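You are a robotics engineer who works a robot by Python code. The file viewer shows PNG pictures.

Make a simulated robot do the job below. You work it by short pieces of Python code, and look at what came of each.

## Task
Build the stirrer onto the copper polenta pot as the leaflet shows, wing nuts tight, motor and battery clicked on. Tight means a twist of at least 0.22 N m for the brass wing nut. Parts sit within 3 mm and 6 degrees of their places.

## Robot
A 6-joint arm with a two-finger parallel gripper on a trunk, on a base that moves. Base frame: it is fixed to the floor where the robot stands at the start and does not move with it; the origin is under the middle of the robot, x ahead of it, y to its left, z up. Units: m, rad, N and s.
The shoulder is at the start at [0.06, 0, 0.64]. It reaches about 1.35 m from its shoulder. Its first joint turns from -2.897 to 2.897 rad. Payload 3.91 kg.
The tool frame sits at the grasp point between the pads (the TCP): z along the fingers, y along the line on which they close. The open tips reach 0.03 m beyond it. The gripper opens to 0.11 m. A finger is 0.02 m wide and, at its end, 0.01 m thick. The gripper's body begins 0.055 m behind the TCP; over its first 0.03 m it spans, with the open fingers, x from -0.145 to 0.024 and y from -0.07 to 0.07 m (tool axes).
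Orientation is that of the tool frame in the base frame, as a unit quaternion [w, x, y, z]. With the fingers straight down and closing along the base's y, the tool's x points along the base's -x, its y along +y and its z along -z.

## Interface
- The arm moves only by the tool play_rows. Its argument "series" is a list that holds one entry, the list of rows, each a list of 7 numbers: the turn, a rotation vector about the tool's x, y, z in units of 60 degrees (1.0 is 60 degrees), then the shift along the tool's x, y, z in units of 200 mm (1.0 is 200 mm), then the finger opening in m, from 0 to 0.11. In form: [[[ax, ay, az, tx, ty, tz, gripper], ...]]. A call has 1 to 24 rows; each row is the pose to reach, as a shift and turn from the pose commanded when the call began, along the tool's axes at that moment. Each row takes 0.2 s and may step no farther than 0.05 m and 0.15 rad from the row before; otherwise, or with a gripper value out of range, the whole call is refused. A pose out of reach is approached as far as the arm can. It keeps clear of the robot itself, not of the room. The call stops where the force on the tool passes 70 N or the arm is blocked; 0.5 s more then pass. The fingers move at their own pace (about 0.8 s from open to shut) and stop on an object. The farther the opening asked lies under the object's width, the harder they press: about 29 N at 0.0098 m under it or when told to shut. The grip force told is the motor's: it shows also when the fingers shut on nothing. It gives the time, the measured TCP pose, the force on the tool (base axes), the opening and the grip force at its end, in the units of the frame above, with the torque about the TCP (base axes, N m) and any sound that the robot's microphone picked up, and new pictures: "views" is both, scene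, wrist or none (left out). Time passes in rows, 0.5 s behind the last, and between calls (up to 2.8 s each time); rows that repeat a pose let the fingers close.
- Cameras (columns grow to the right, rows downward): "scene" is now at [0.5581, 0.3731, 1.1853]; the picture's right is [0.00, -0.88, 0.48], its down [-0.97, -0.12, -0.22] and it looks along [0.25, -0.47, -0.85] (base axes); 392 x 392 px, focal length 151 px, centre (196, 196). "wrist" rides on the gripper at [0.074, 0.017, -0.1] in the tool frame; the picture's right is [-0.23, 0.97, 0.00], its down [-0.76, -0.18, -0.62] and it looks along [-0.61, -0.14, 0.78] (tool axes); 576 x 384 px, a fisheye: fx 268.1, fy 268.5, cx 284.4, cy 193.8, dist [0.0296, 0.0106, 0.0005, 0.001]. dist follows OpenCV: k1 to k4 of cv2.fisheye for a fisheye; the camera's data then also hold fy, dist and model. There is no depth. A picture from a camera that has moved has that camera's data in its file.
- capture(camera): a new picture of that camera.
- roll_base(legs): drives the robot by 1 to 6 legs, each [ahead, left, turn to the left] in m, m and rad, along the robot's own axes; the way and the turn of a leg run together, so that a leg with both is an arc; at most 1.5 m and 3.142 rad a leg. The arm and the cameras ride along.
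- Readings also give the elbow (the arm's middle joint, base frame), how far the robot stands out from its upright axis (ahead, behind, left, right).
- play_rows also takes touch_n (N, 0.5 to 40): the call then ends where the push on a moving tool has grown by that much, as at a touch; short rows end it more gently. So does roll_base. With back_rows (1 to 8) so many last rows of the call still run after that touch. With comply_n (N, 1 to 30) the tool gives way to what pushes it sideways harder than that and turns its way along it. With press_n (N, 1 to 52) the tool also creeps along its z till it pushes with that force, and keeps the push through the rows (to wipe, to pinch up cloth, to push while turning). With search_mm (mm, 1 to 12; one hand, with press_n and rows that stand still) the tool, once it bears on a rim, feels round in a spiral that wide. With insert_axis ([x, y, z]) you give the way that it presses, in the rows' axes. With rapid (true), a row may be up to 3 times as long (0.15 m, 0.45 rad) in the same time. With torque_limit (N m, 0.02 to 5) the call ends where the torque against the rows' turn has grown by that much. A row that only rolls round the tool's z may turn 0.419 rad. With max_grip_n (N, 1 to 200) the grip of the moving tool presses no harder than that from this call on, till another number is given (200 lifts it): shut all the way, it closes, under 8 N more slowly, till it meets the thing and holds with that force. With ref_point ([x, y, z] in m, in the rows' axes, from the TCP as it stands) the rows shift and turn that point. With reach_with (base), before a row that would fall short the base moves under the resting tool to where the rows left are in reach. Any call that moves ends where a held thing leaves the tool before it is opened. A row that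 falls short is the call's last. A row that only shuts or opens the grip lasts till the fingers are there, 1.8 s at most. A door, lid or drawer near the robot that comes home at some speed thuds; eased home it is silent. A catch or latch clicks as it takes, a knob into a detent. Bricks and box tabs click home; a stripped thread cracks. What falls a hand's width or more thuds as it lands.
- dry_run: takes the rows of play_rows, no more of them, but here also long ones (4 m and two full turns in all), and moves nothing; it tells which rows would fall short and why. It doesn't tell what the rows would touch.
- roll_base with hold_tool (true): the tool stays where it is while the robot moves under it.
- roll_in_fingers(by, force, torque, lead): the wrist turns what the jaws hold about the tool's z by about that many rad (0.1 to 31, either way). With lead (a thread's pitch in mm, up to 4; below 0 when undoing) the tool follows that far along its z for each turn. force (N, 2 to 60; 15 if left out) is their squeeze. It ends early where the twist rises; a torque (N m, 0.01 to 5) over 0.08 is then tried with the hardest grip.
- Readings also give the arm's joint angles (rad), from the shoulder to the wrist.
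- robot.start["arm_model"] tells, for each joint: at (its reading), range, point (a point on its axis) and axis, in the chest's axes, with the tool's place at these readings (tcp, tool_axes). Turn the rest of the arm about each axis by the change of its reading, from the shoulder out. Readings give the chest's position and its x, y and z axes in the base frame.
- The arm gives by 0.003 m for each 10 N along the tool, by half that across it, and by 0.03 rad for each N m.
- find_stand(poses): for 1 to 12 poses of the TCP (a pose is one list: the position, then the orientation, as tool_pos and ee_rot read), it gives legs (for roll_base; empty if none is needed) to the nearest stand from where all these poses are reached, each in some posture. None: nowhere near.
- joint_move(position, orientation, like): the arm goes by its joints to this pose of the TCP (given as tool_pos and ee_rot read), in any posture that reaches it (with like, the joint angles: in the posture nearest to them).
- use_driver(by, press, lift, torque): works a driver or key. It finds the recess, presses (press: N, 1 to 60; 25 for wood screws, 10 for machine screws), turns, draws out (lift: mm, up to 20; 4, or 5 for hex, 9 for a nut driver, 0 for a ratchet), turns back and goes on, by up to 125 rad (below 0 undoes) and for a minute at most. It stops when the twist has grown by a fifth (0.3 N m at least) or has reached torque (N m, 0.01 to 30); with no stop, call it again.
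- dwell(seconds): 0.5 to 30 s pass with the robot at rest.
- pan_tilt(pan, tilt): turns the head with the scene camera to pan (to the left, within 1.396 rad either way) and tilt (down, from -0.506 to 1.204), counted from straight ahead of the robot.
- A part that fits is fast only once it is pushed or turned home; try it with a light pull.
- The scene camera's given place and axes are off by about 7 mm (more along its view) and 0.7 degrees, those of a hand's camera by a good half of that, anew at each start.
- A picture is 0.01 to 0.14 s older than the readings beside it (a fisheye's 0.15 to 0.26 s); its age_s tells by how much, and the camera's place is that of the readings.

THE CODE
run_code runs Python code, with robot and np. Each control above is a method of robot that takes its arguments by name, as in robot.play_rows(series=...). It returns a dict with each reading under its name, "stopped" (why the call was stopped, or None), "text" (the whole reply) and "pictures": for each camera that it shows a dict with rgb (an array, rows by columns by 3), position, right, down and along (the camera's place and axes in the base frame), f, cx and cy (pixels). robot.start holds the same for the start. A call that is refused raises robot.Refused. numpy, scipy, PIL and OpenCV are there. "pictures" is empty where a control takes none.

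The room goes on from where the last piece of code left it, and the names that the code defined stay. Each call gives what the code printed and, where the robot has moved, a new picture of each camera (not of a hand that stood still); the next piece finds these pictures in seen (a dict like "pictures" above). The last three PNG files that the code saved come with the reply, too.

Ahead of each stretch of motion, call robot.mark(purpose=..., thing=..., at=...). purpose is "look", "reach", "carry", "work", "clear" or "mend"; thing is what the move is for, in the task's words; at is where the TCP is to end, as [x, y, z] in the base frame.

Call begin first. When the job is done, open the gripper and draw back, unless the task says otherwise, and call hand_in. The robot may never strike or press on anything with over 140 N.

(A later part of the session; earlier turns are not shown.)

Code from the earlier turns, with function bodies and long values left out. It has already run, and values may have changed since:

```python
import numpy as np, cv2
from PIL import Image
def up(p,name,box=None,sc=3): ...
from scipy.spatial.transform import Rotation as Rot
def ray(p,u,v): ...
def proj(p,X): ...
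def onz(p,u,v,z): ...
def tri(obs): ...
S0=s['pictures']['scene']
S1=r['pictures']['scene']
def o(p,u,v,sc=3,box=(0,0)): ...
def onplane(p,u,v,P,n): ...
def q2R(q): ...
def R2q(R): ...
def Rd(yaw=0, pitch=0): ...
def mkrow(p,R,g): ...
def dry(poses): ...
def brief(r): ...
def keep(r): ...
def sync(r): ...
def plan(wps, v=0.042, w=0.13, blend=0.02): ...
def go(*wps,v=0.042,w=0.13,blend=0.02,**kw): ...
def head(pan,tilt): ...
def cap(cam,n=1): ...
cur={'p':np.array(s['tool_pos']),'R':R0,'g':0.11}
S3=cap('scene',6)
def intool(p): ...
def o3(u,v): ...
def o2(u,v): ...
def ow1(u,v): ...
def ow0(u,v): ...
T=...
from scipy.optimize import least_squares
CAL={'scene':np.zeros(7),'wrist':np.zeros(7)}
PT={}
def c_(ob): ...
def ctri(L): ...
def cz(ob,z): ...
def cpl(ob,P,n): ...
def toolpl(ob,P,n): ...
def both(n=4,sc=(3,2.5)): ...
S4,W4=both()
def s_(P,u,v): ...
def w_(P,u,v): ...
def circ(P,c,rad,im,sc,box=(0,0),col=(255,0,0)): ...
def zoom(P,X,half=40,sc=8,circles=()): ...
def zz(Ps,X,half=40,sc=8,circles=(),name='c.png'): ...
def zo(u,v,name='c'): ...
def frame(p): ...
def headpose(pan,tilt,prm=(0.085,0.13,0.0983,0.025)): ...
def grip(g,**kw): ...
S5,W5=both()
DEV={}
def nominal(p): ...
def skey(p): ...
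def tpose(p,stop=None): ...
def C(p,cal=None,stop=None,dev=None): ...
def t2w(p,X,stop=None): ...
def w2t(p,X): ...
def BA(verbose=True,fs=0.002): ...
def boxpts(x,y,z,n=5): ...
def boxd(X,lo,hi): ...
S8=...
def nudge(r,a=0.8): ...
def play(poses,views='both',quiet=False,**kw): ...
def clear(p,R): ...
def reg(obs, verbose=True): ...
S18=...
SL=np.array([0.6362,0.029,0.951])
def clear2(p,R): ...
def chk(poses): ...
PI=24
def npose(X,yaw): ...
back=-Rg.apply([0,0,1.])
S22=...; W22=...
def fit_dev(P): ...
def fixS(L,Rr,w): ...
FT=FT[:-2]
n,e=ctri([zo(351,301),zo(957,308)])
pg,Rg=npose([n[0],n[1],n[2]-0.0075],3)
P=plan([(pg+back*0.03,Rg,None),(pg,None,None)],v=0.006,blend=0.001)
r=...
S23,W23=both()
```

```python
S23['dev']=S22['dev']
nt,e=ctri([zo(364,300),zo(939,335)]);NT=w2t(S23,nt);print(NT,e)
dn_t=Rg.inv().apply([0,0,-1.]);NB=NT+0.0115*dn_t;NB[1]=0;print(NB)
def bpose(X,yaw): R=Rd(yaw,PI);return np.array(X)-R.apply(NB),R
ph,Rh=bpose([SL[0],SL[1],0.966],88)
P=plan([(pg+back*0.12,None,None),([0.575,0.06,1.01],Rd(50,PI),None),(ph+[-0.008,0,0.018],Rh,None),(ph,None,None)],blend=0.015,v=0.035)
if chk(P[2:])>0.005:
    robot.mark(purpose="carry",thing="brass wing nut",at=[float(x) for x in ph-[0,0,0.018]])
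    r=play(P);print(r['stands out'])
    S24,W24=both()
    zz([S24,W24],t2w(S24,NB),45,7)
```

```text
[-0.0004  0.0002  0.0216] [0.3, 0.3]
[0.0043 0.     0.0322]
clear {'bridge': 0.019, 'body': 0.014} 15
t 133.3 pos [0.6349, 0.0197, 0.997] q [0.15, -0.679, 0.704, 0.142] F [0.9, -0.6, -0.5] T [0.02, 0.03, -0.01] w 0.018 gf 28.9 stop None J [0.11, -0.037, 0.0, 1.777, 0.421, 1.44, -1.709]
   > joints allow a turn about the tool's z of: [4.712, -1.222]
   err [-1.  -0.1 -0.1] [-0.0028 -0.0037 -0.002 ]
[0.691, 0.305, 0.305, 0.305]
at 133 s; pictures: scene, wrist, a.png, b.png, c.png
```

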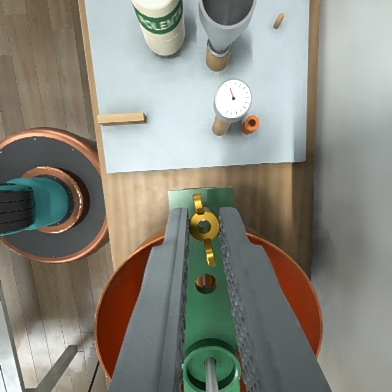

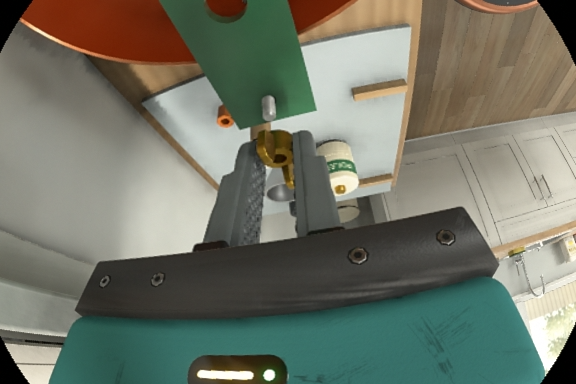

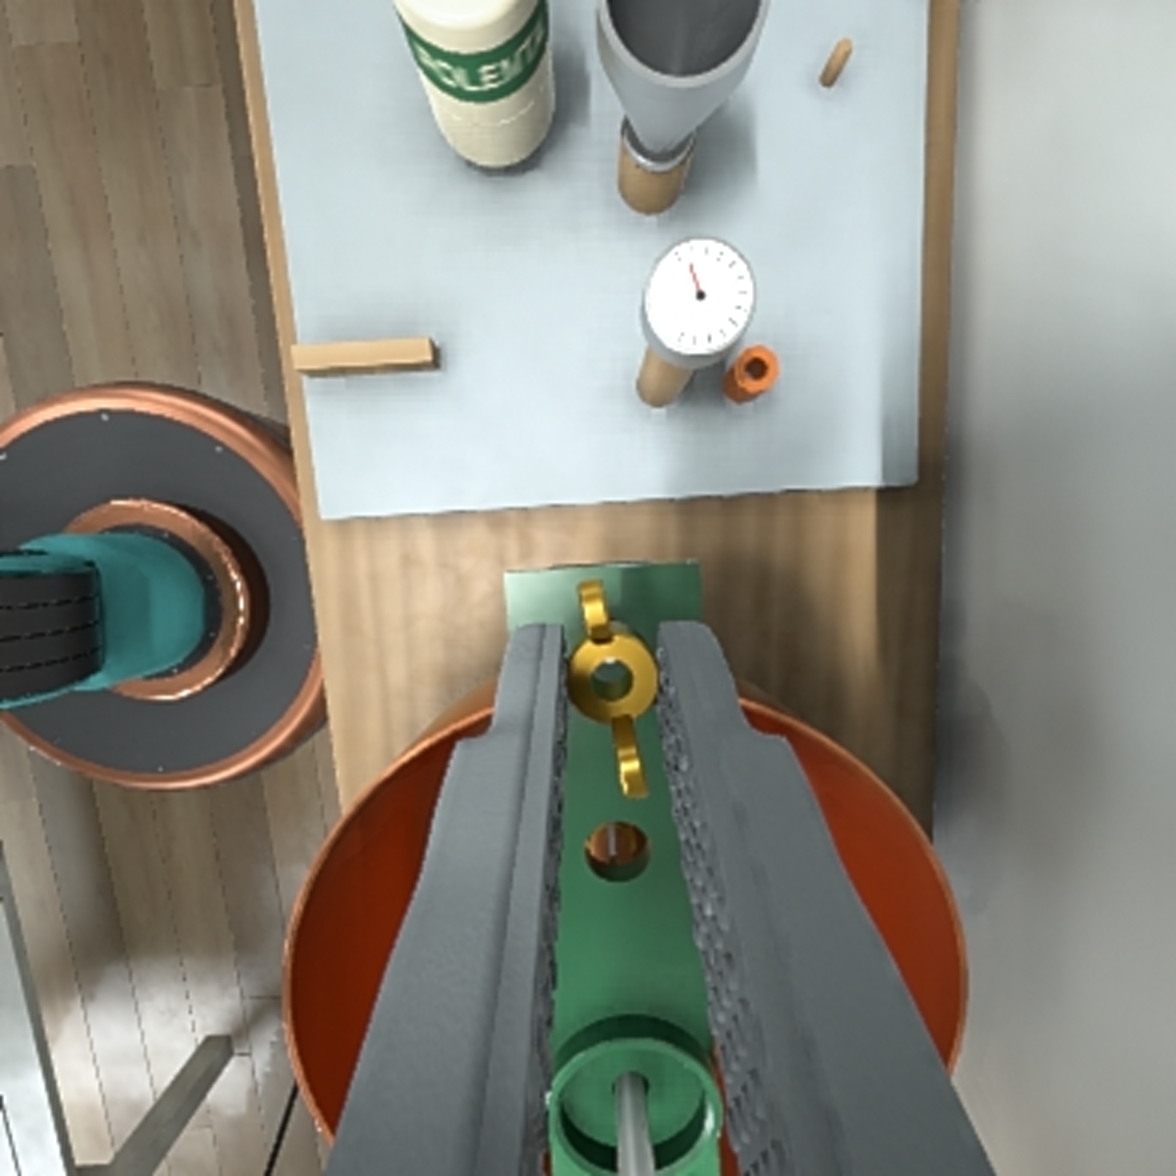

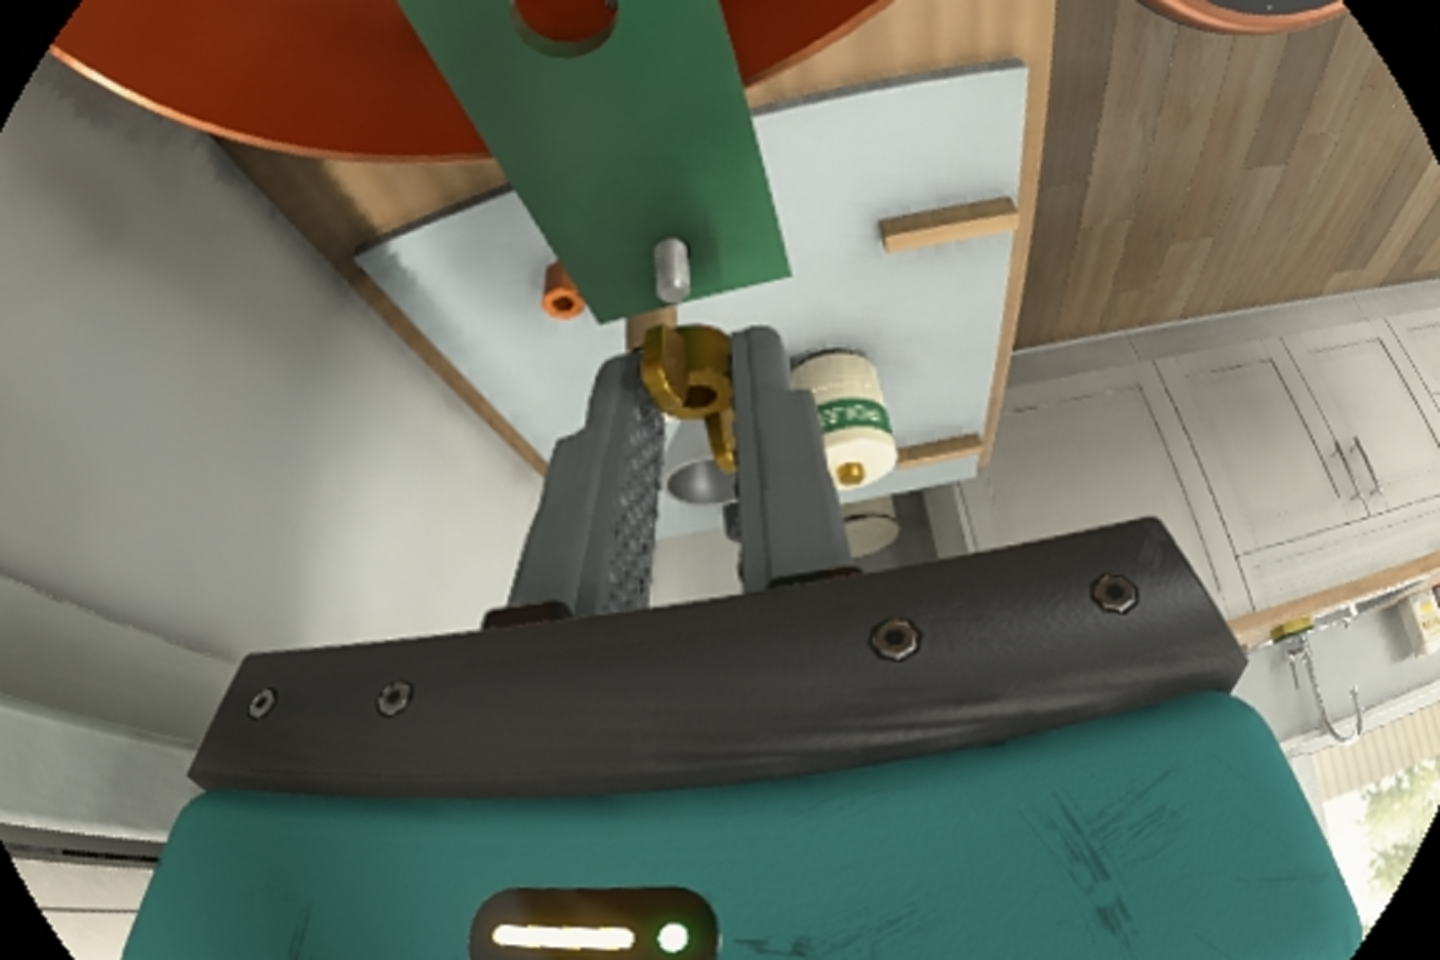

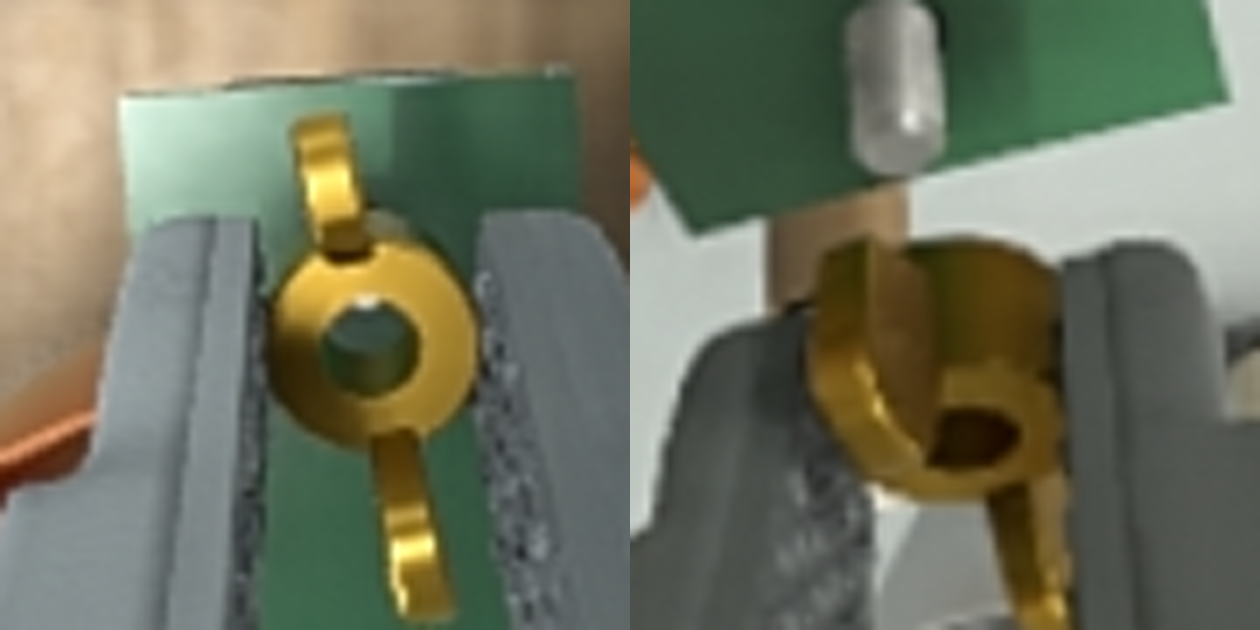

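```python
fixS(zo(253,217),zo(482,211),0.018)
nt=ctri([zo(371,348),zo(969,439)]);print(nt,w2t(S24,nt[0]))
st=ctri([zo(366,333),zo(897,153)]);print('stud',st)
c1=ctri([zo(119,98),zo(1229,100)]);c2=ctri([zo(575,74),zo(692,236)]);print(c1,c2,(c1[0]+c2[0])/2)
print('stud foot',cz(w_(W24,672,253),c1[0][2]))
nb=t2w(S24,NB);print('nut base',nb)
zz([S24,W24],nb-[0,0,0.01],42,8,[(nb,0.009),(st[0],0.003),([st[0][0],st[0][1],c1[0][2]],0.0045),(nt[0],0.009)])
```

```text
dev [-0.0041  0.0012] [-0.3 -0.2  0.3  0.2]
(array([0.6351, 0.0289, 0.9773]), [0.4, 0.4]) [-0.0004  0.0002  0.0218]
stud (array([0.6365, 0.0222, 0.9524]), [0.5, 0.5])
(array([0.6084, 0.0474, 0.9309]), [1.5, 1.5]) (array([0.6649, 0.0478, 0.9309]), [0.4, 0.4]) [0.6366 0.0476 0.9309]
stud foot [0.638  0.029  0.9309]
nut base [0.6354 0.0288 0.9659]
at 133 s; pictures: c.png
```

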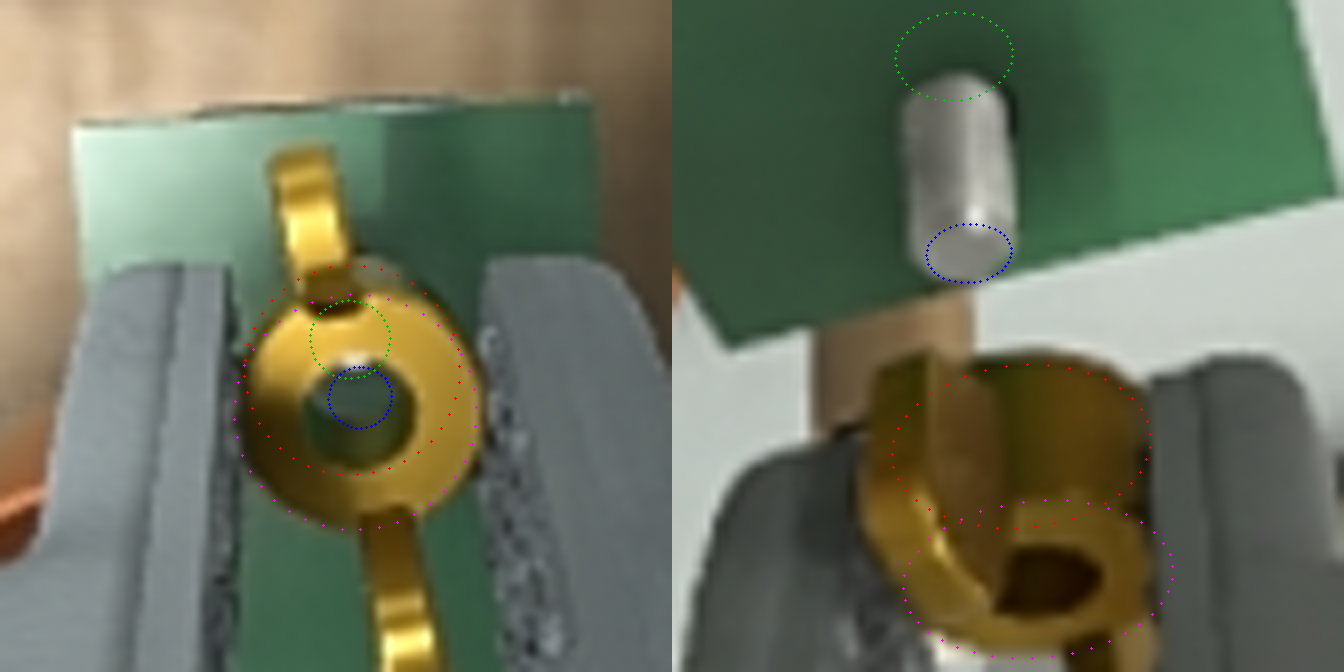

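```python
p0=cur['p']+[0.0013,0.0002,0]
r=go((p0+[0,0,-0.008],None,None),(p0+[0,0,-0.034],None,None),v=0.0028,blend=0.001,touch_n=4)
S25,W25=both();S25['dev']=S24['dev']
nb=t2w(S25,NB);print(nb)
zz([S25,W25],nb,42,8,[(nb,0.009),([nb[0],nb[1],0.932],0.0045)])
```

```text
t 136.2 pos [0.6376, 0.02, 0.9716] q [0.152, -0.677, 0.705, 0.143] F [0.0, 1.3, 0.7] T [0.02, 0.02, 0.04] w 0.018 gf 29.0 stop stopped in row 12: the force on the tool changed by as much as was asked; the commanded pose now lies on the row's line, as far along as the tool got J [0.112, -0.03, 0.0, 1.819, 0.424, 1.396, -1.728]
   > joints allow a turn about the tool's z of: [4.712, -1.222]
   > stopped in row 12: the force on the tool changed by as much as was asked; the commanded pose now lies on the row's line, as far along as the tool got
   err [0. 0. 0.] [ 0.0017 -0.0042 -0.0065]
[0.6381 0.0292 0.9405]
at 136 s; pictures: scene, wrist, a.png, b.png, c.png
```

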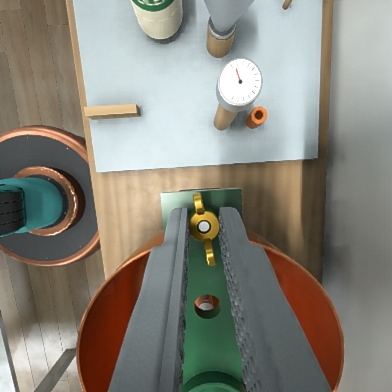

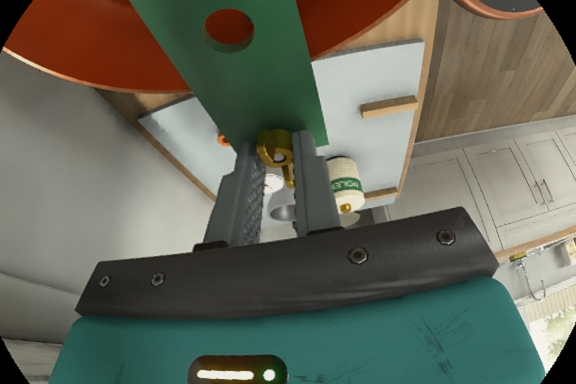

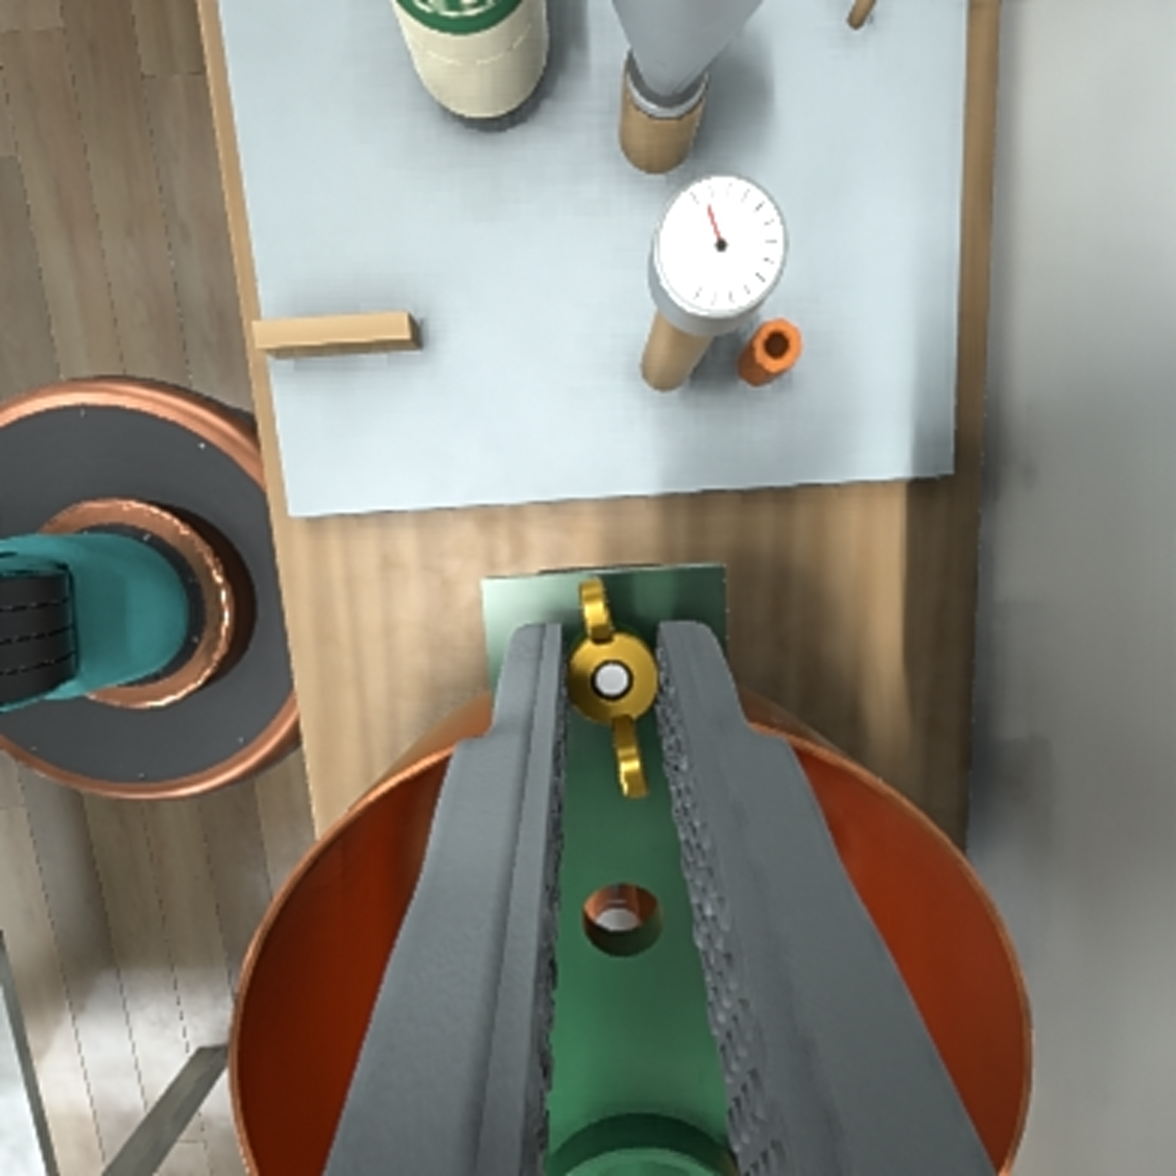

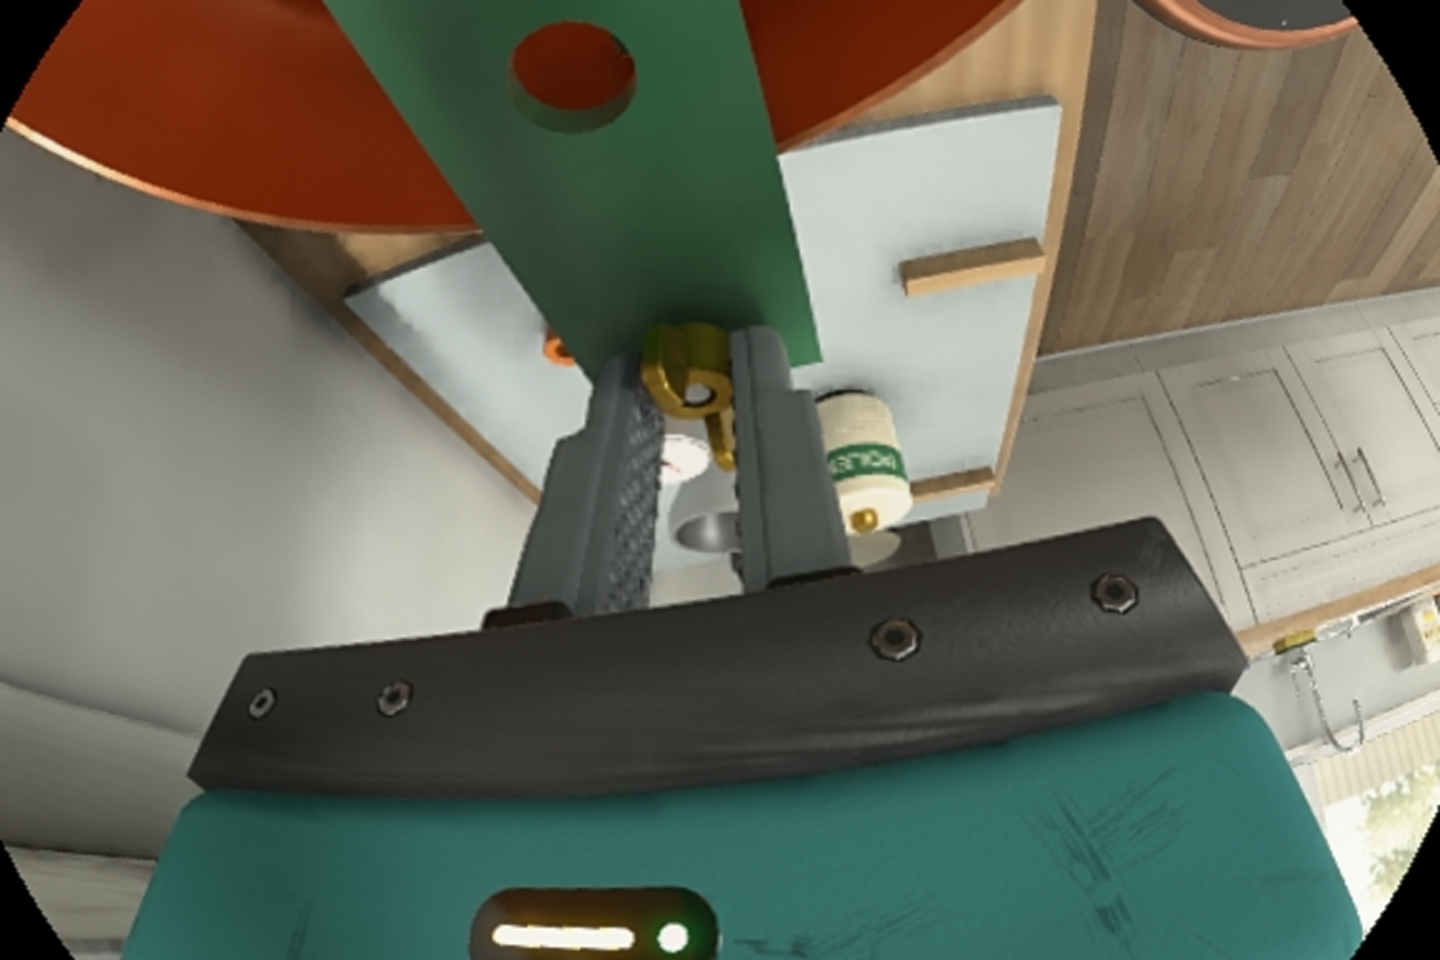

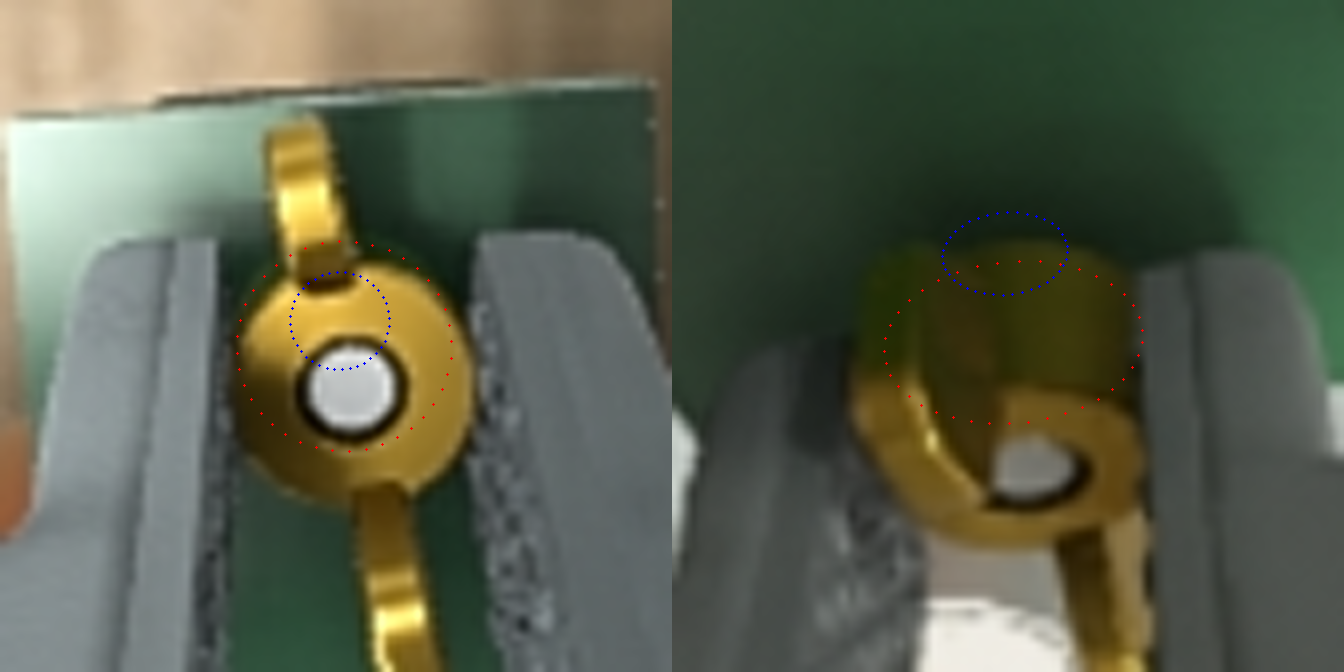

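```python
AX=(NT+NB)/2;AX[1]=0
def yaw_of(R): v=R.apply([0,1.,0]);return np.degrees(np.arctan2(-v[0],v[1]))
def turn(deg,g=0.0,dz=0.0,w=0.14,views='both',shift=(0,0),gs=None,**kw):
    # turn about the upright axis through the nut; deg<0 is clockwise seen from above
    a=np.radians(deg);n=min(int(np.ceil(abs(a)/w+1.2)),24)
    sp=np.ones(n);sp[0]=sp[-1]=0.5;u=np.cumsum(sp)/sp.sum()
    c=cur['p']+cur['R'].apply(AX);Ri=cur['R'].inv();up_=Ri.apply([0,0,1.]);sh=Ri.apply([shift[0],shift[1],dz])
    rows=[[*map(float,up_*a*x/np.radians(60)),*map(float,sh*x/0.2),float(g if gs is None else np.interp(x,*gs))] for x in u]
    if 'press_n' in kw: kw['insert_axis']=[float(x) for x in -up_]
    if views: kw['views']=views
    y0=yaw_of(cur['R'])
    r=robot.play_rows(series=[rows],ref_point=[float(x) for x in AX],**kw);keep(r)
    if r['stopped']: a=np.radians(yaw_of(q2R(r['ee_rot']))-y0)
    f=a/np.radians(deg);cur['R']=Rot.from_rotvec([0,0,a])*cur['R'];c=c+f*np.array([shift[0],shift[1],dz])
    m=np.array(r['tool_pos'])+q2R(r['ee_rot']).apply(AX)
    if 'press_n' in kw: c[2]=m[2]
    cur['p']=c-cur['R'].apply(AX);cur['g']=rows[-1][6]
    brief(r);F=np.array(r['ft_force']);print('   axis',m,'yaw',round(yaw_of(q2R(r['ee_rot'])),1),'Tz',round((np.array(r['torque'])+np.cross(np.array(r['tool_pos'])-m,F))[2],3),'ahead',r['stands out'][0])
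    return r
robot.mark(purpose="work",thing="brass wing nut",at=[0.637,0.038,0.967])
r=turn(-46,press_n=4,torque_limit=0.25,w=0.11)
```

```text
t 138.5 pos [0.6293, 0.0227, 0.9714] q [0.194, -0.349, 0.914, 0.074] F [-4.1, 1.6, 2.0] T [0.03, 0.04, 0.09] w 0.018 gf 28.9 stop None J [0.066, -0.141, 0.0, 1.93, 0.337, 1.073, -0.915]
   > joints allow a turn about the tool's z of: [3.84, -2.094]
   axis [0.6361 0.0288 0.946 ] yaw 41.8 Tz 0.054 ahead 0.698
at 138 s; pictures: scene, wrist
```

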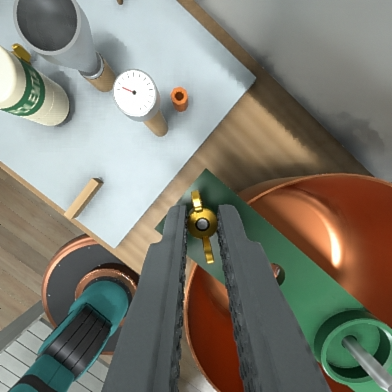

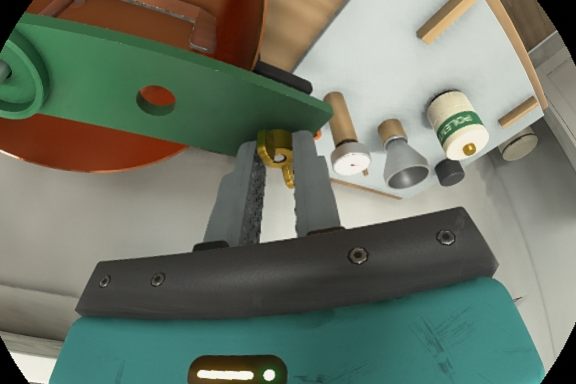

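```python
r=turn(-66,press_n=4,torque_limit=0.25,shift=(-0.0006,0.0002),views=None)
F=np.array(r['ft_force'])
if not r['stopped'] and np.hypot(*F[:2])<10:
    r=turn(-66,press_n=4,torque_limit=0.25,shift=tuple(F[:2]*0.00013))
S26,W26=both()
zz([S26,W26],t2w(S26,NB),42,8)
```

```text
t 141.0 pos [0.6282, 0.0333, 0.9709] q [0.205, 0.204, 0.956, -0.044] F [0.9, 1.2, 3.0] T [-0.04, 0.01, 0.08] w 0.018 gf 29.2 stop None J [-0.136, -0.164, 0.0, 1.951, -0.26, 1.004, 0.658]
   > joints allow a turn about the tool's z of: [2.269, -3.665]
   axis [0.6367 0.0295 0.9456] yaw -24.1 Tz 0.066 ahead 0.698
t 143.5 pos [0.6368, 0.038, 0.9699] q [0.148, 0.693, 0.69, -0.148] F [-0.1, -0.8, 0.7] T [0.01, 0.01, 0.0] w 0.018 gf 28.8 stop None J [-0.209, -0.009, 0.0, 1.796, -0.415, 1.454, 1.852]
   > joints allow a turn about the tool's z of: [1.047, -4.712]
   axis [0.6368 0.0288 0.9446] yaw -90.2 Tz 0.001 ahead 0.692
at 144 s; pictures: scene, wrist, a.png, b.png, c.png
```

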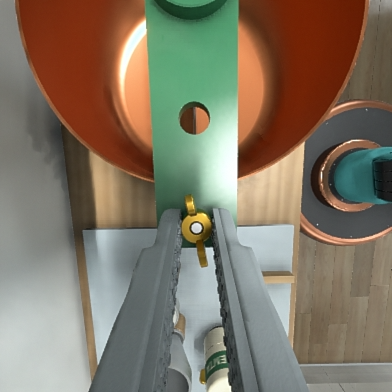

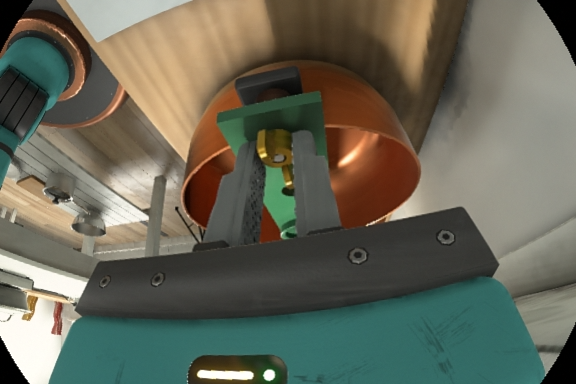

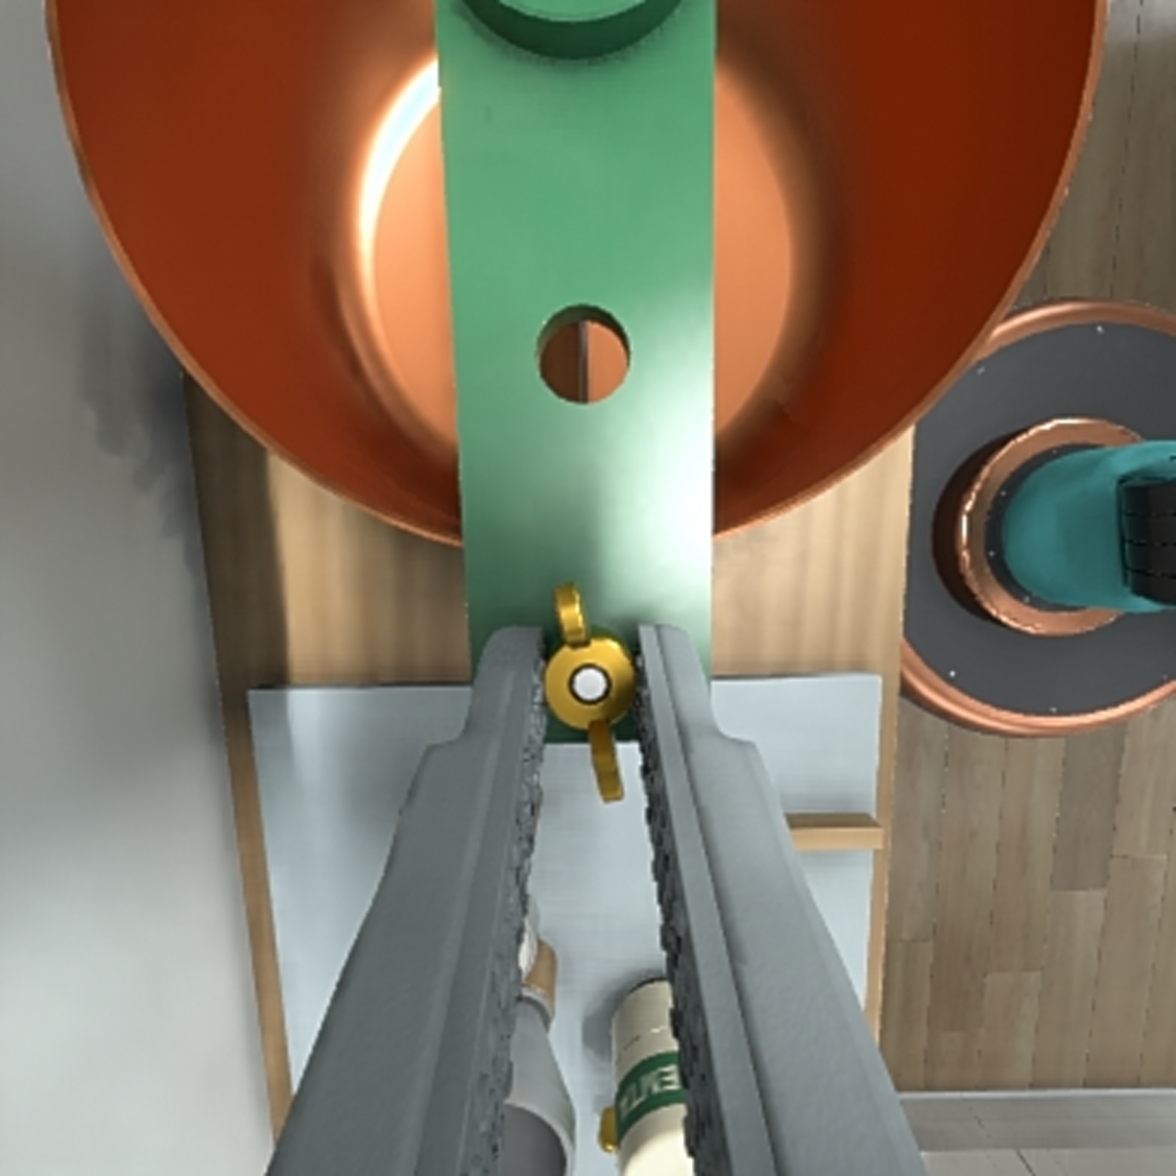

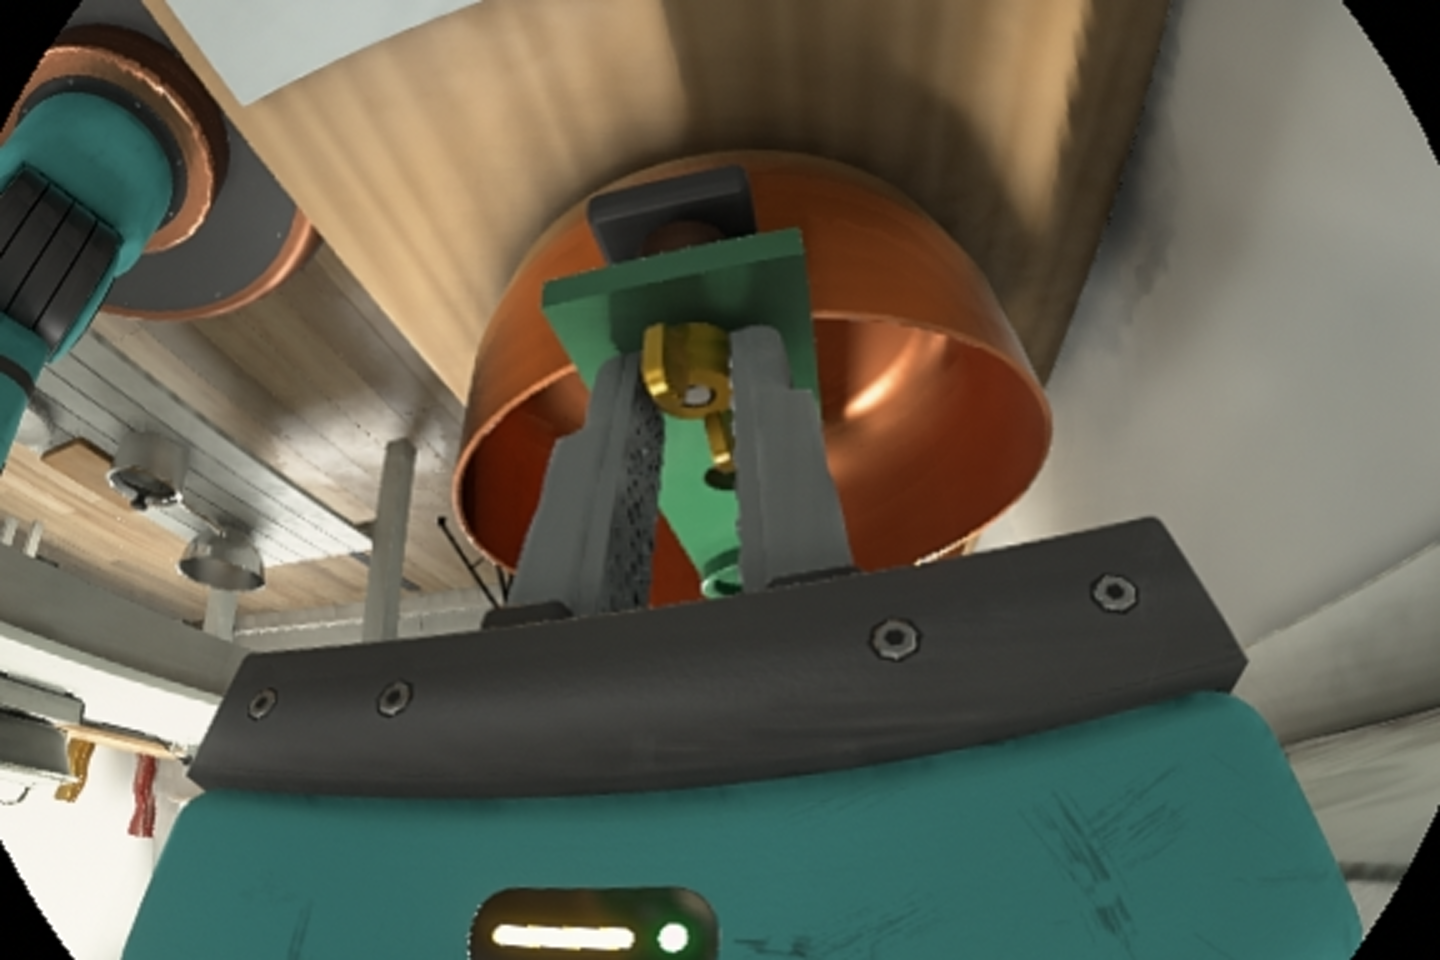

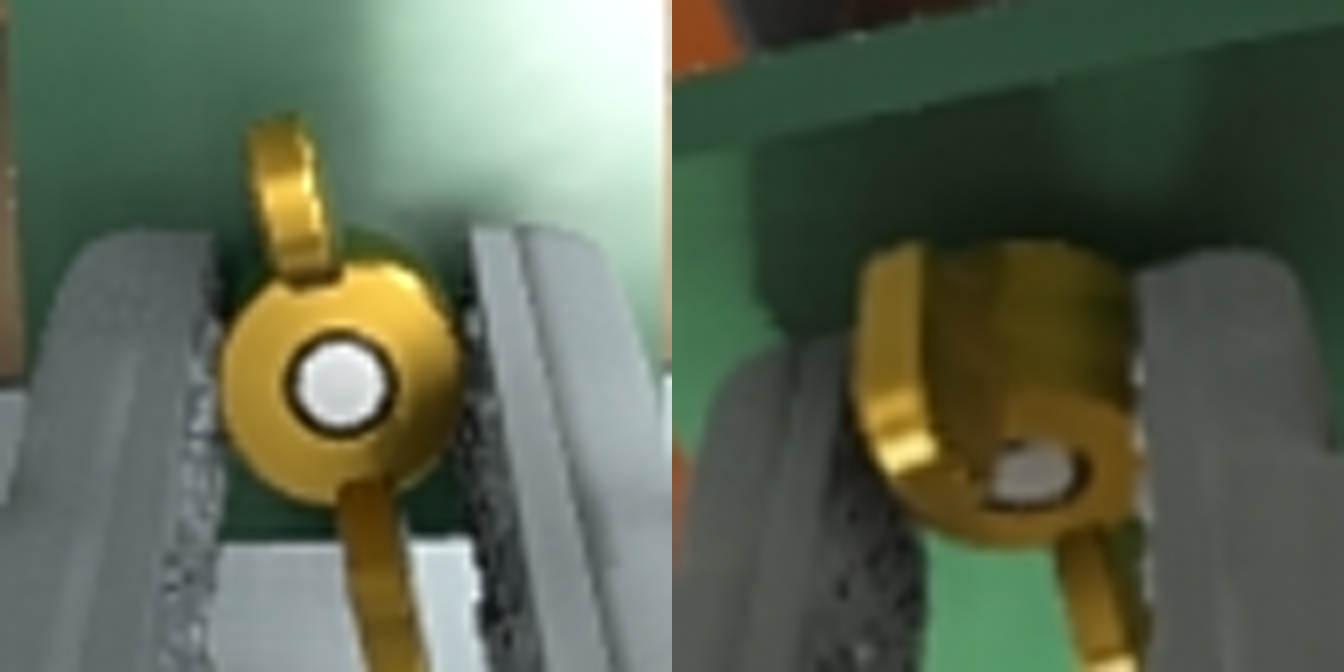

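```python
def back_stroke(to=90):
    grip(0.03,views=None,quiet=True)
    r=turn(to-yaw_of(cur['R']),gs=([0,0.12,0.85,1],[0.036,0.058,0.058,0.027]),views=None,torque_limit=0.6)
    if r['stopped']: return r
    r=grip(0.0,views=None)
    return r
def mf(r):
    for l in r['text'].split('\n'):
        if l.startswith('mean force'): return np.array(eval(l.split(':')[1]))
    return np.array(r['ft_force'])
r=back_stroke()
if not r['stopped'] and 0.016<r['width']<0.02:
    r=turn(-180,press_n=3.5,torque_limit=0.22,shift=tuple(mf(r)[:2]*0.00005))
S27,W27=both()
zz([W25,W26,W27],t2w(W26,NB),30,8)
print(w2t(W26,cz(w_(W26,543,310),0.934)),cz(w_(W26,543,310),0.934),cz(w_(W26,807,254),0.934))
def crops(Ps,box,sc=8,name='c.png'):
    Image.fromarray(np.hstack([cv2.resize(P['rgb'][box[1]:box[3],box[0]:box[2]],None,fx=sc,fy=sc,interpolation=cv2.INTER_CUBIC) for P in Ps])).save(name)
crops([W25,W26,W27],(248,115,308,195))
```

```text
t 150.1 pos [0.6355, 0.0184, 0.9699] q [0.149, -0.69, 0.693, 0.148] F [0.6, -0.3, -0.1] T [-0.03, 0.01, 0.01] w 0.0266 gf 0.0 stop None J [0.113, -0.023, 0.0, 1.813, 0.426, 1.412, -1.763]
   > joints allow a turn about the tool's z of: [4.712, -1.222]
   axis [0.6356 0.0277 0.9446] yaw 89.7 Tz 0.016 ahead 0.693
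t 150.7 pos [0.6352, 0.0184, 0.97] q [0.149, -0.69, 0.693, 0.148] F [-0.1, 0.2, -0.3] T [-0.01, -0.02, -0.03] w 0.0176 gf 29.1 stop None J [0.113, -0.023, 0.0, 1.813, 0.426, 1.414, -1.763]
   > mean force: [-0.29, 0.5, 0.16]
   > joints allow a turn about the tool's z of: [4.712, -1.222]
   err [-2.2 -2.   0.1] [ 0.0042 -0.0005 -0.0044]
t 156.0 pos [0.6373, 0.0378, 0.969] q [0.148, 0.691, 0.692, -0.148] F [-1.2, 2.3, 2.9] T [0.06, 0.04, 0.03] w 0.0176 gf 28.6 stop None J [-0.209, -0.007, 0.0, 1.798, -0.415, 1.452, 1.85]
   > joints allow a turn about the tool's z of: [1.047, -4.712]
   axis [0.6373 0.0286 0.9437] yaw -89.9 Tz 0.041 ahead 0.692
[ 0.0244 -0.0273  0.0284] [0.6096 0.0487 0.934 ] [0.6656 0.0474 0.934 ]
at 156 s; pictures: scene, wrist, a.png, b.png, c.png
```

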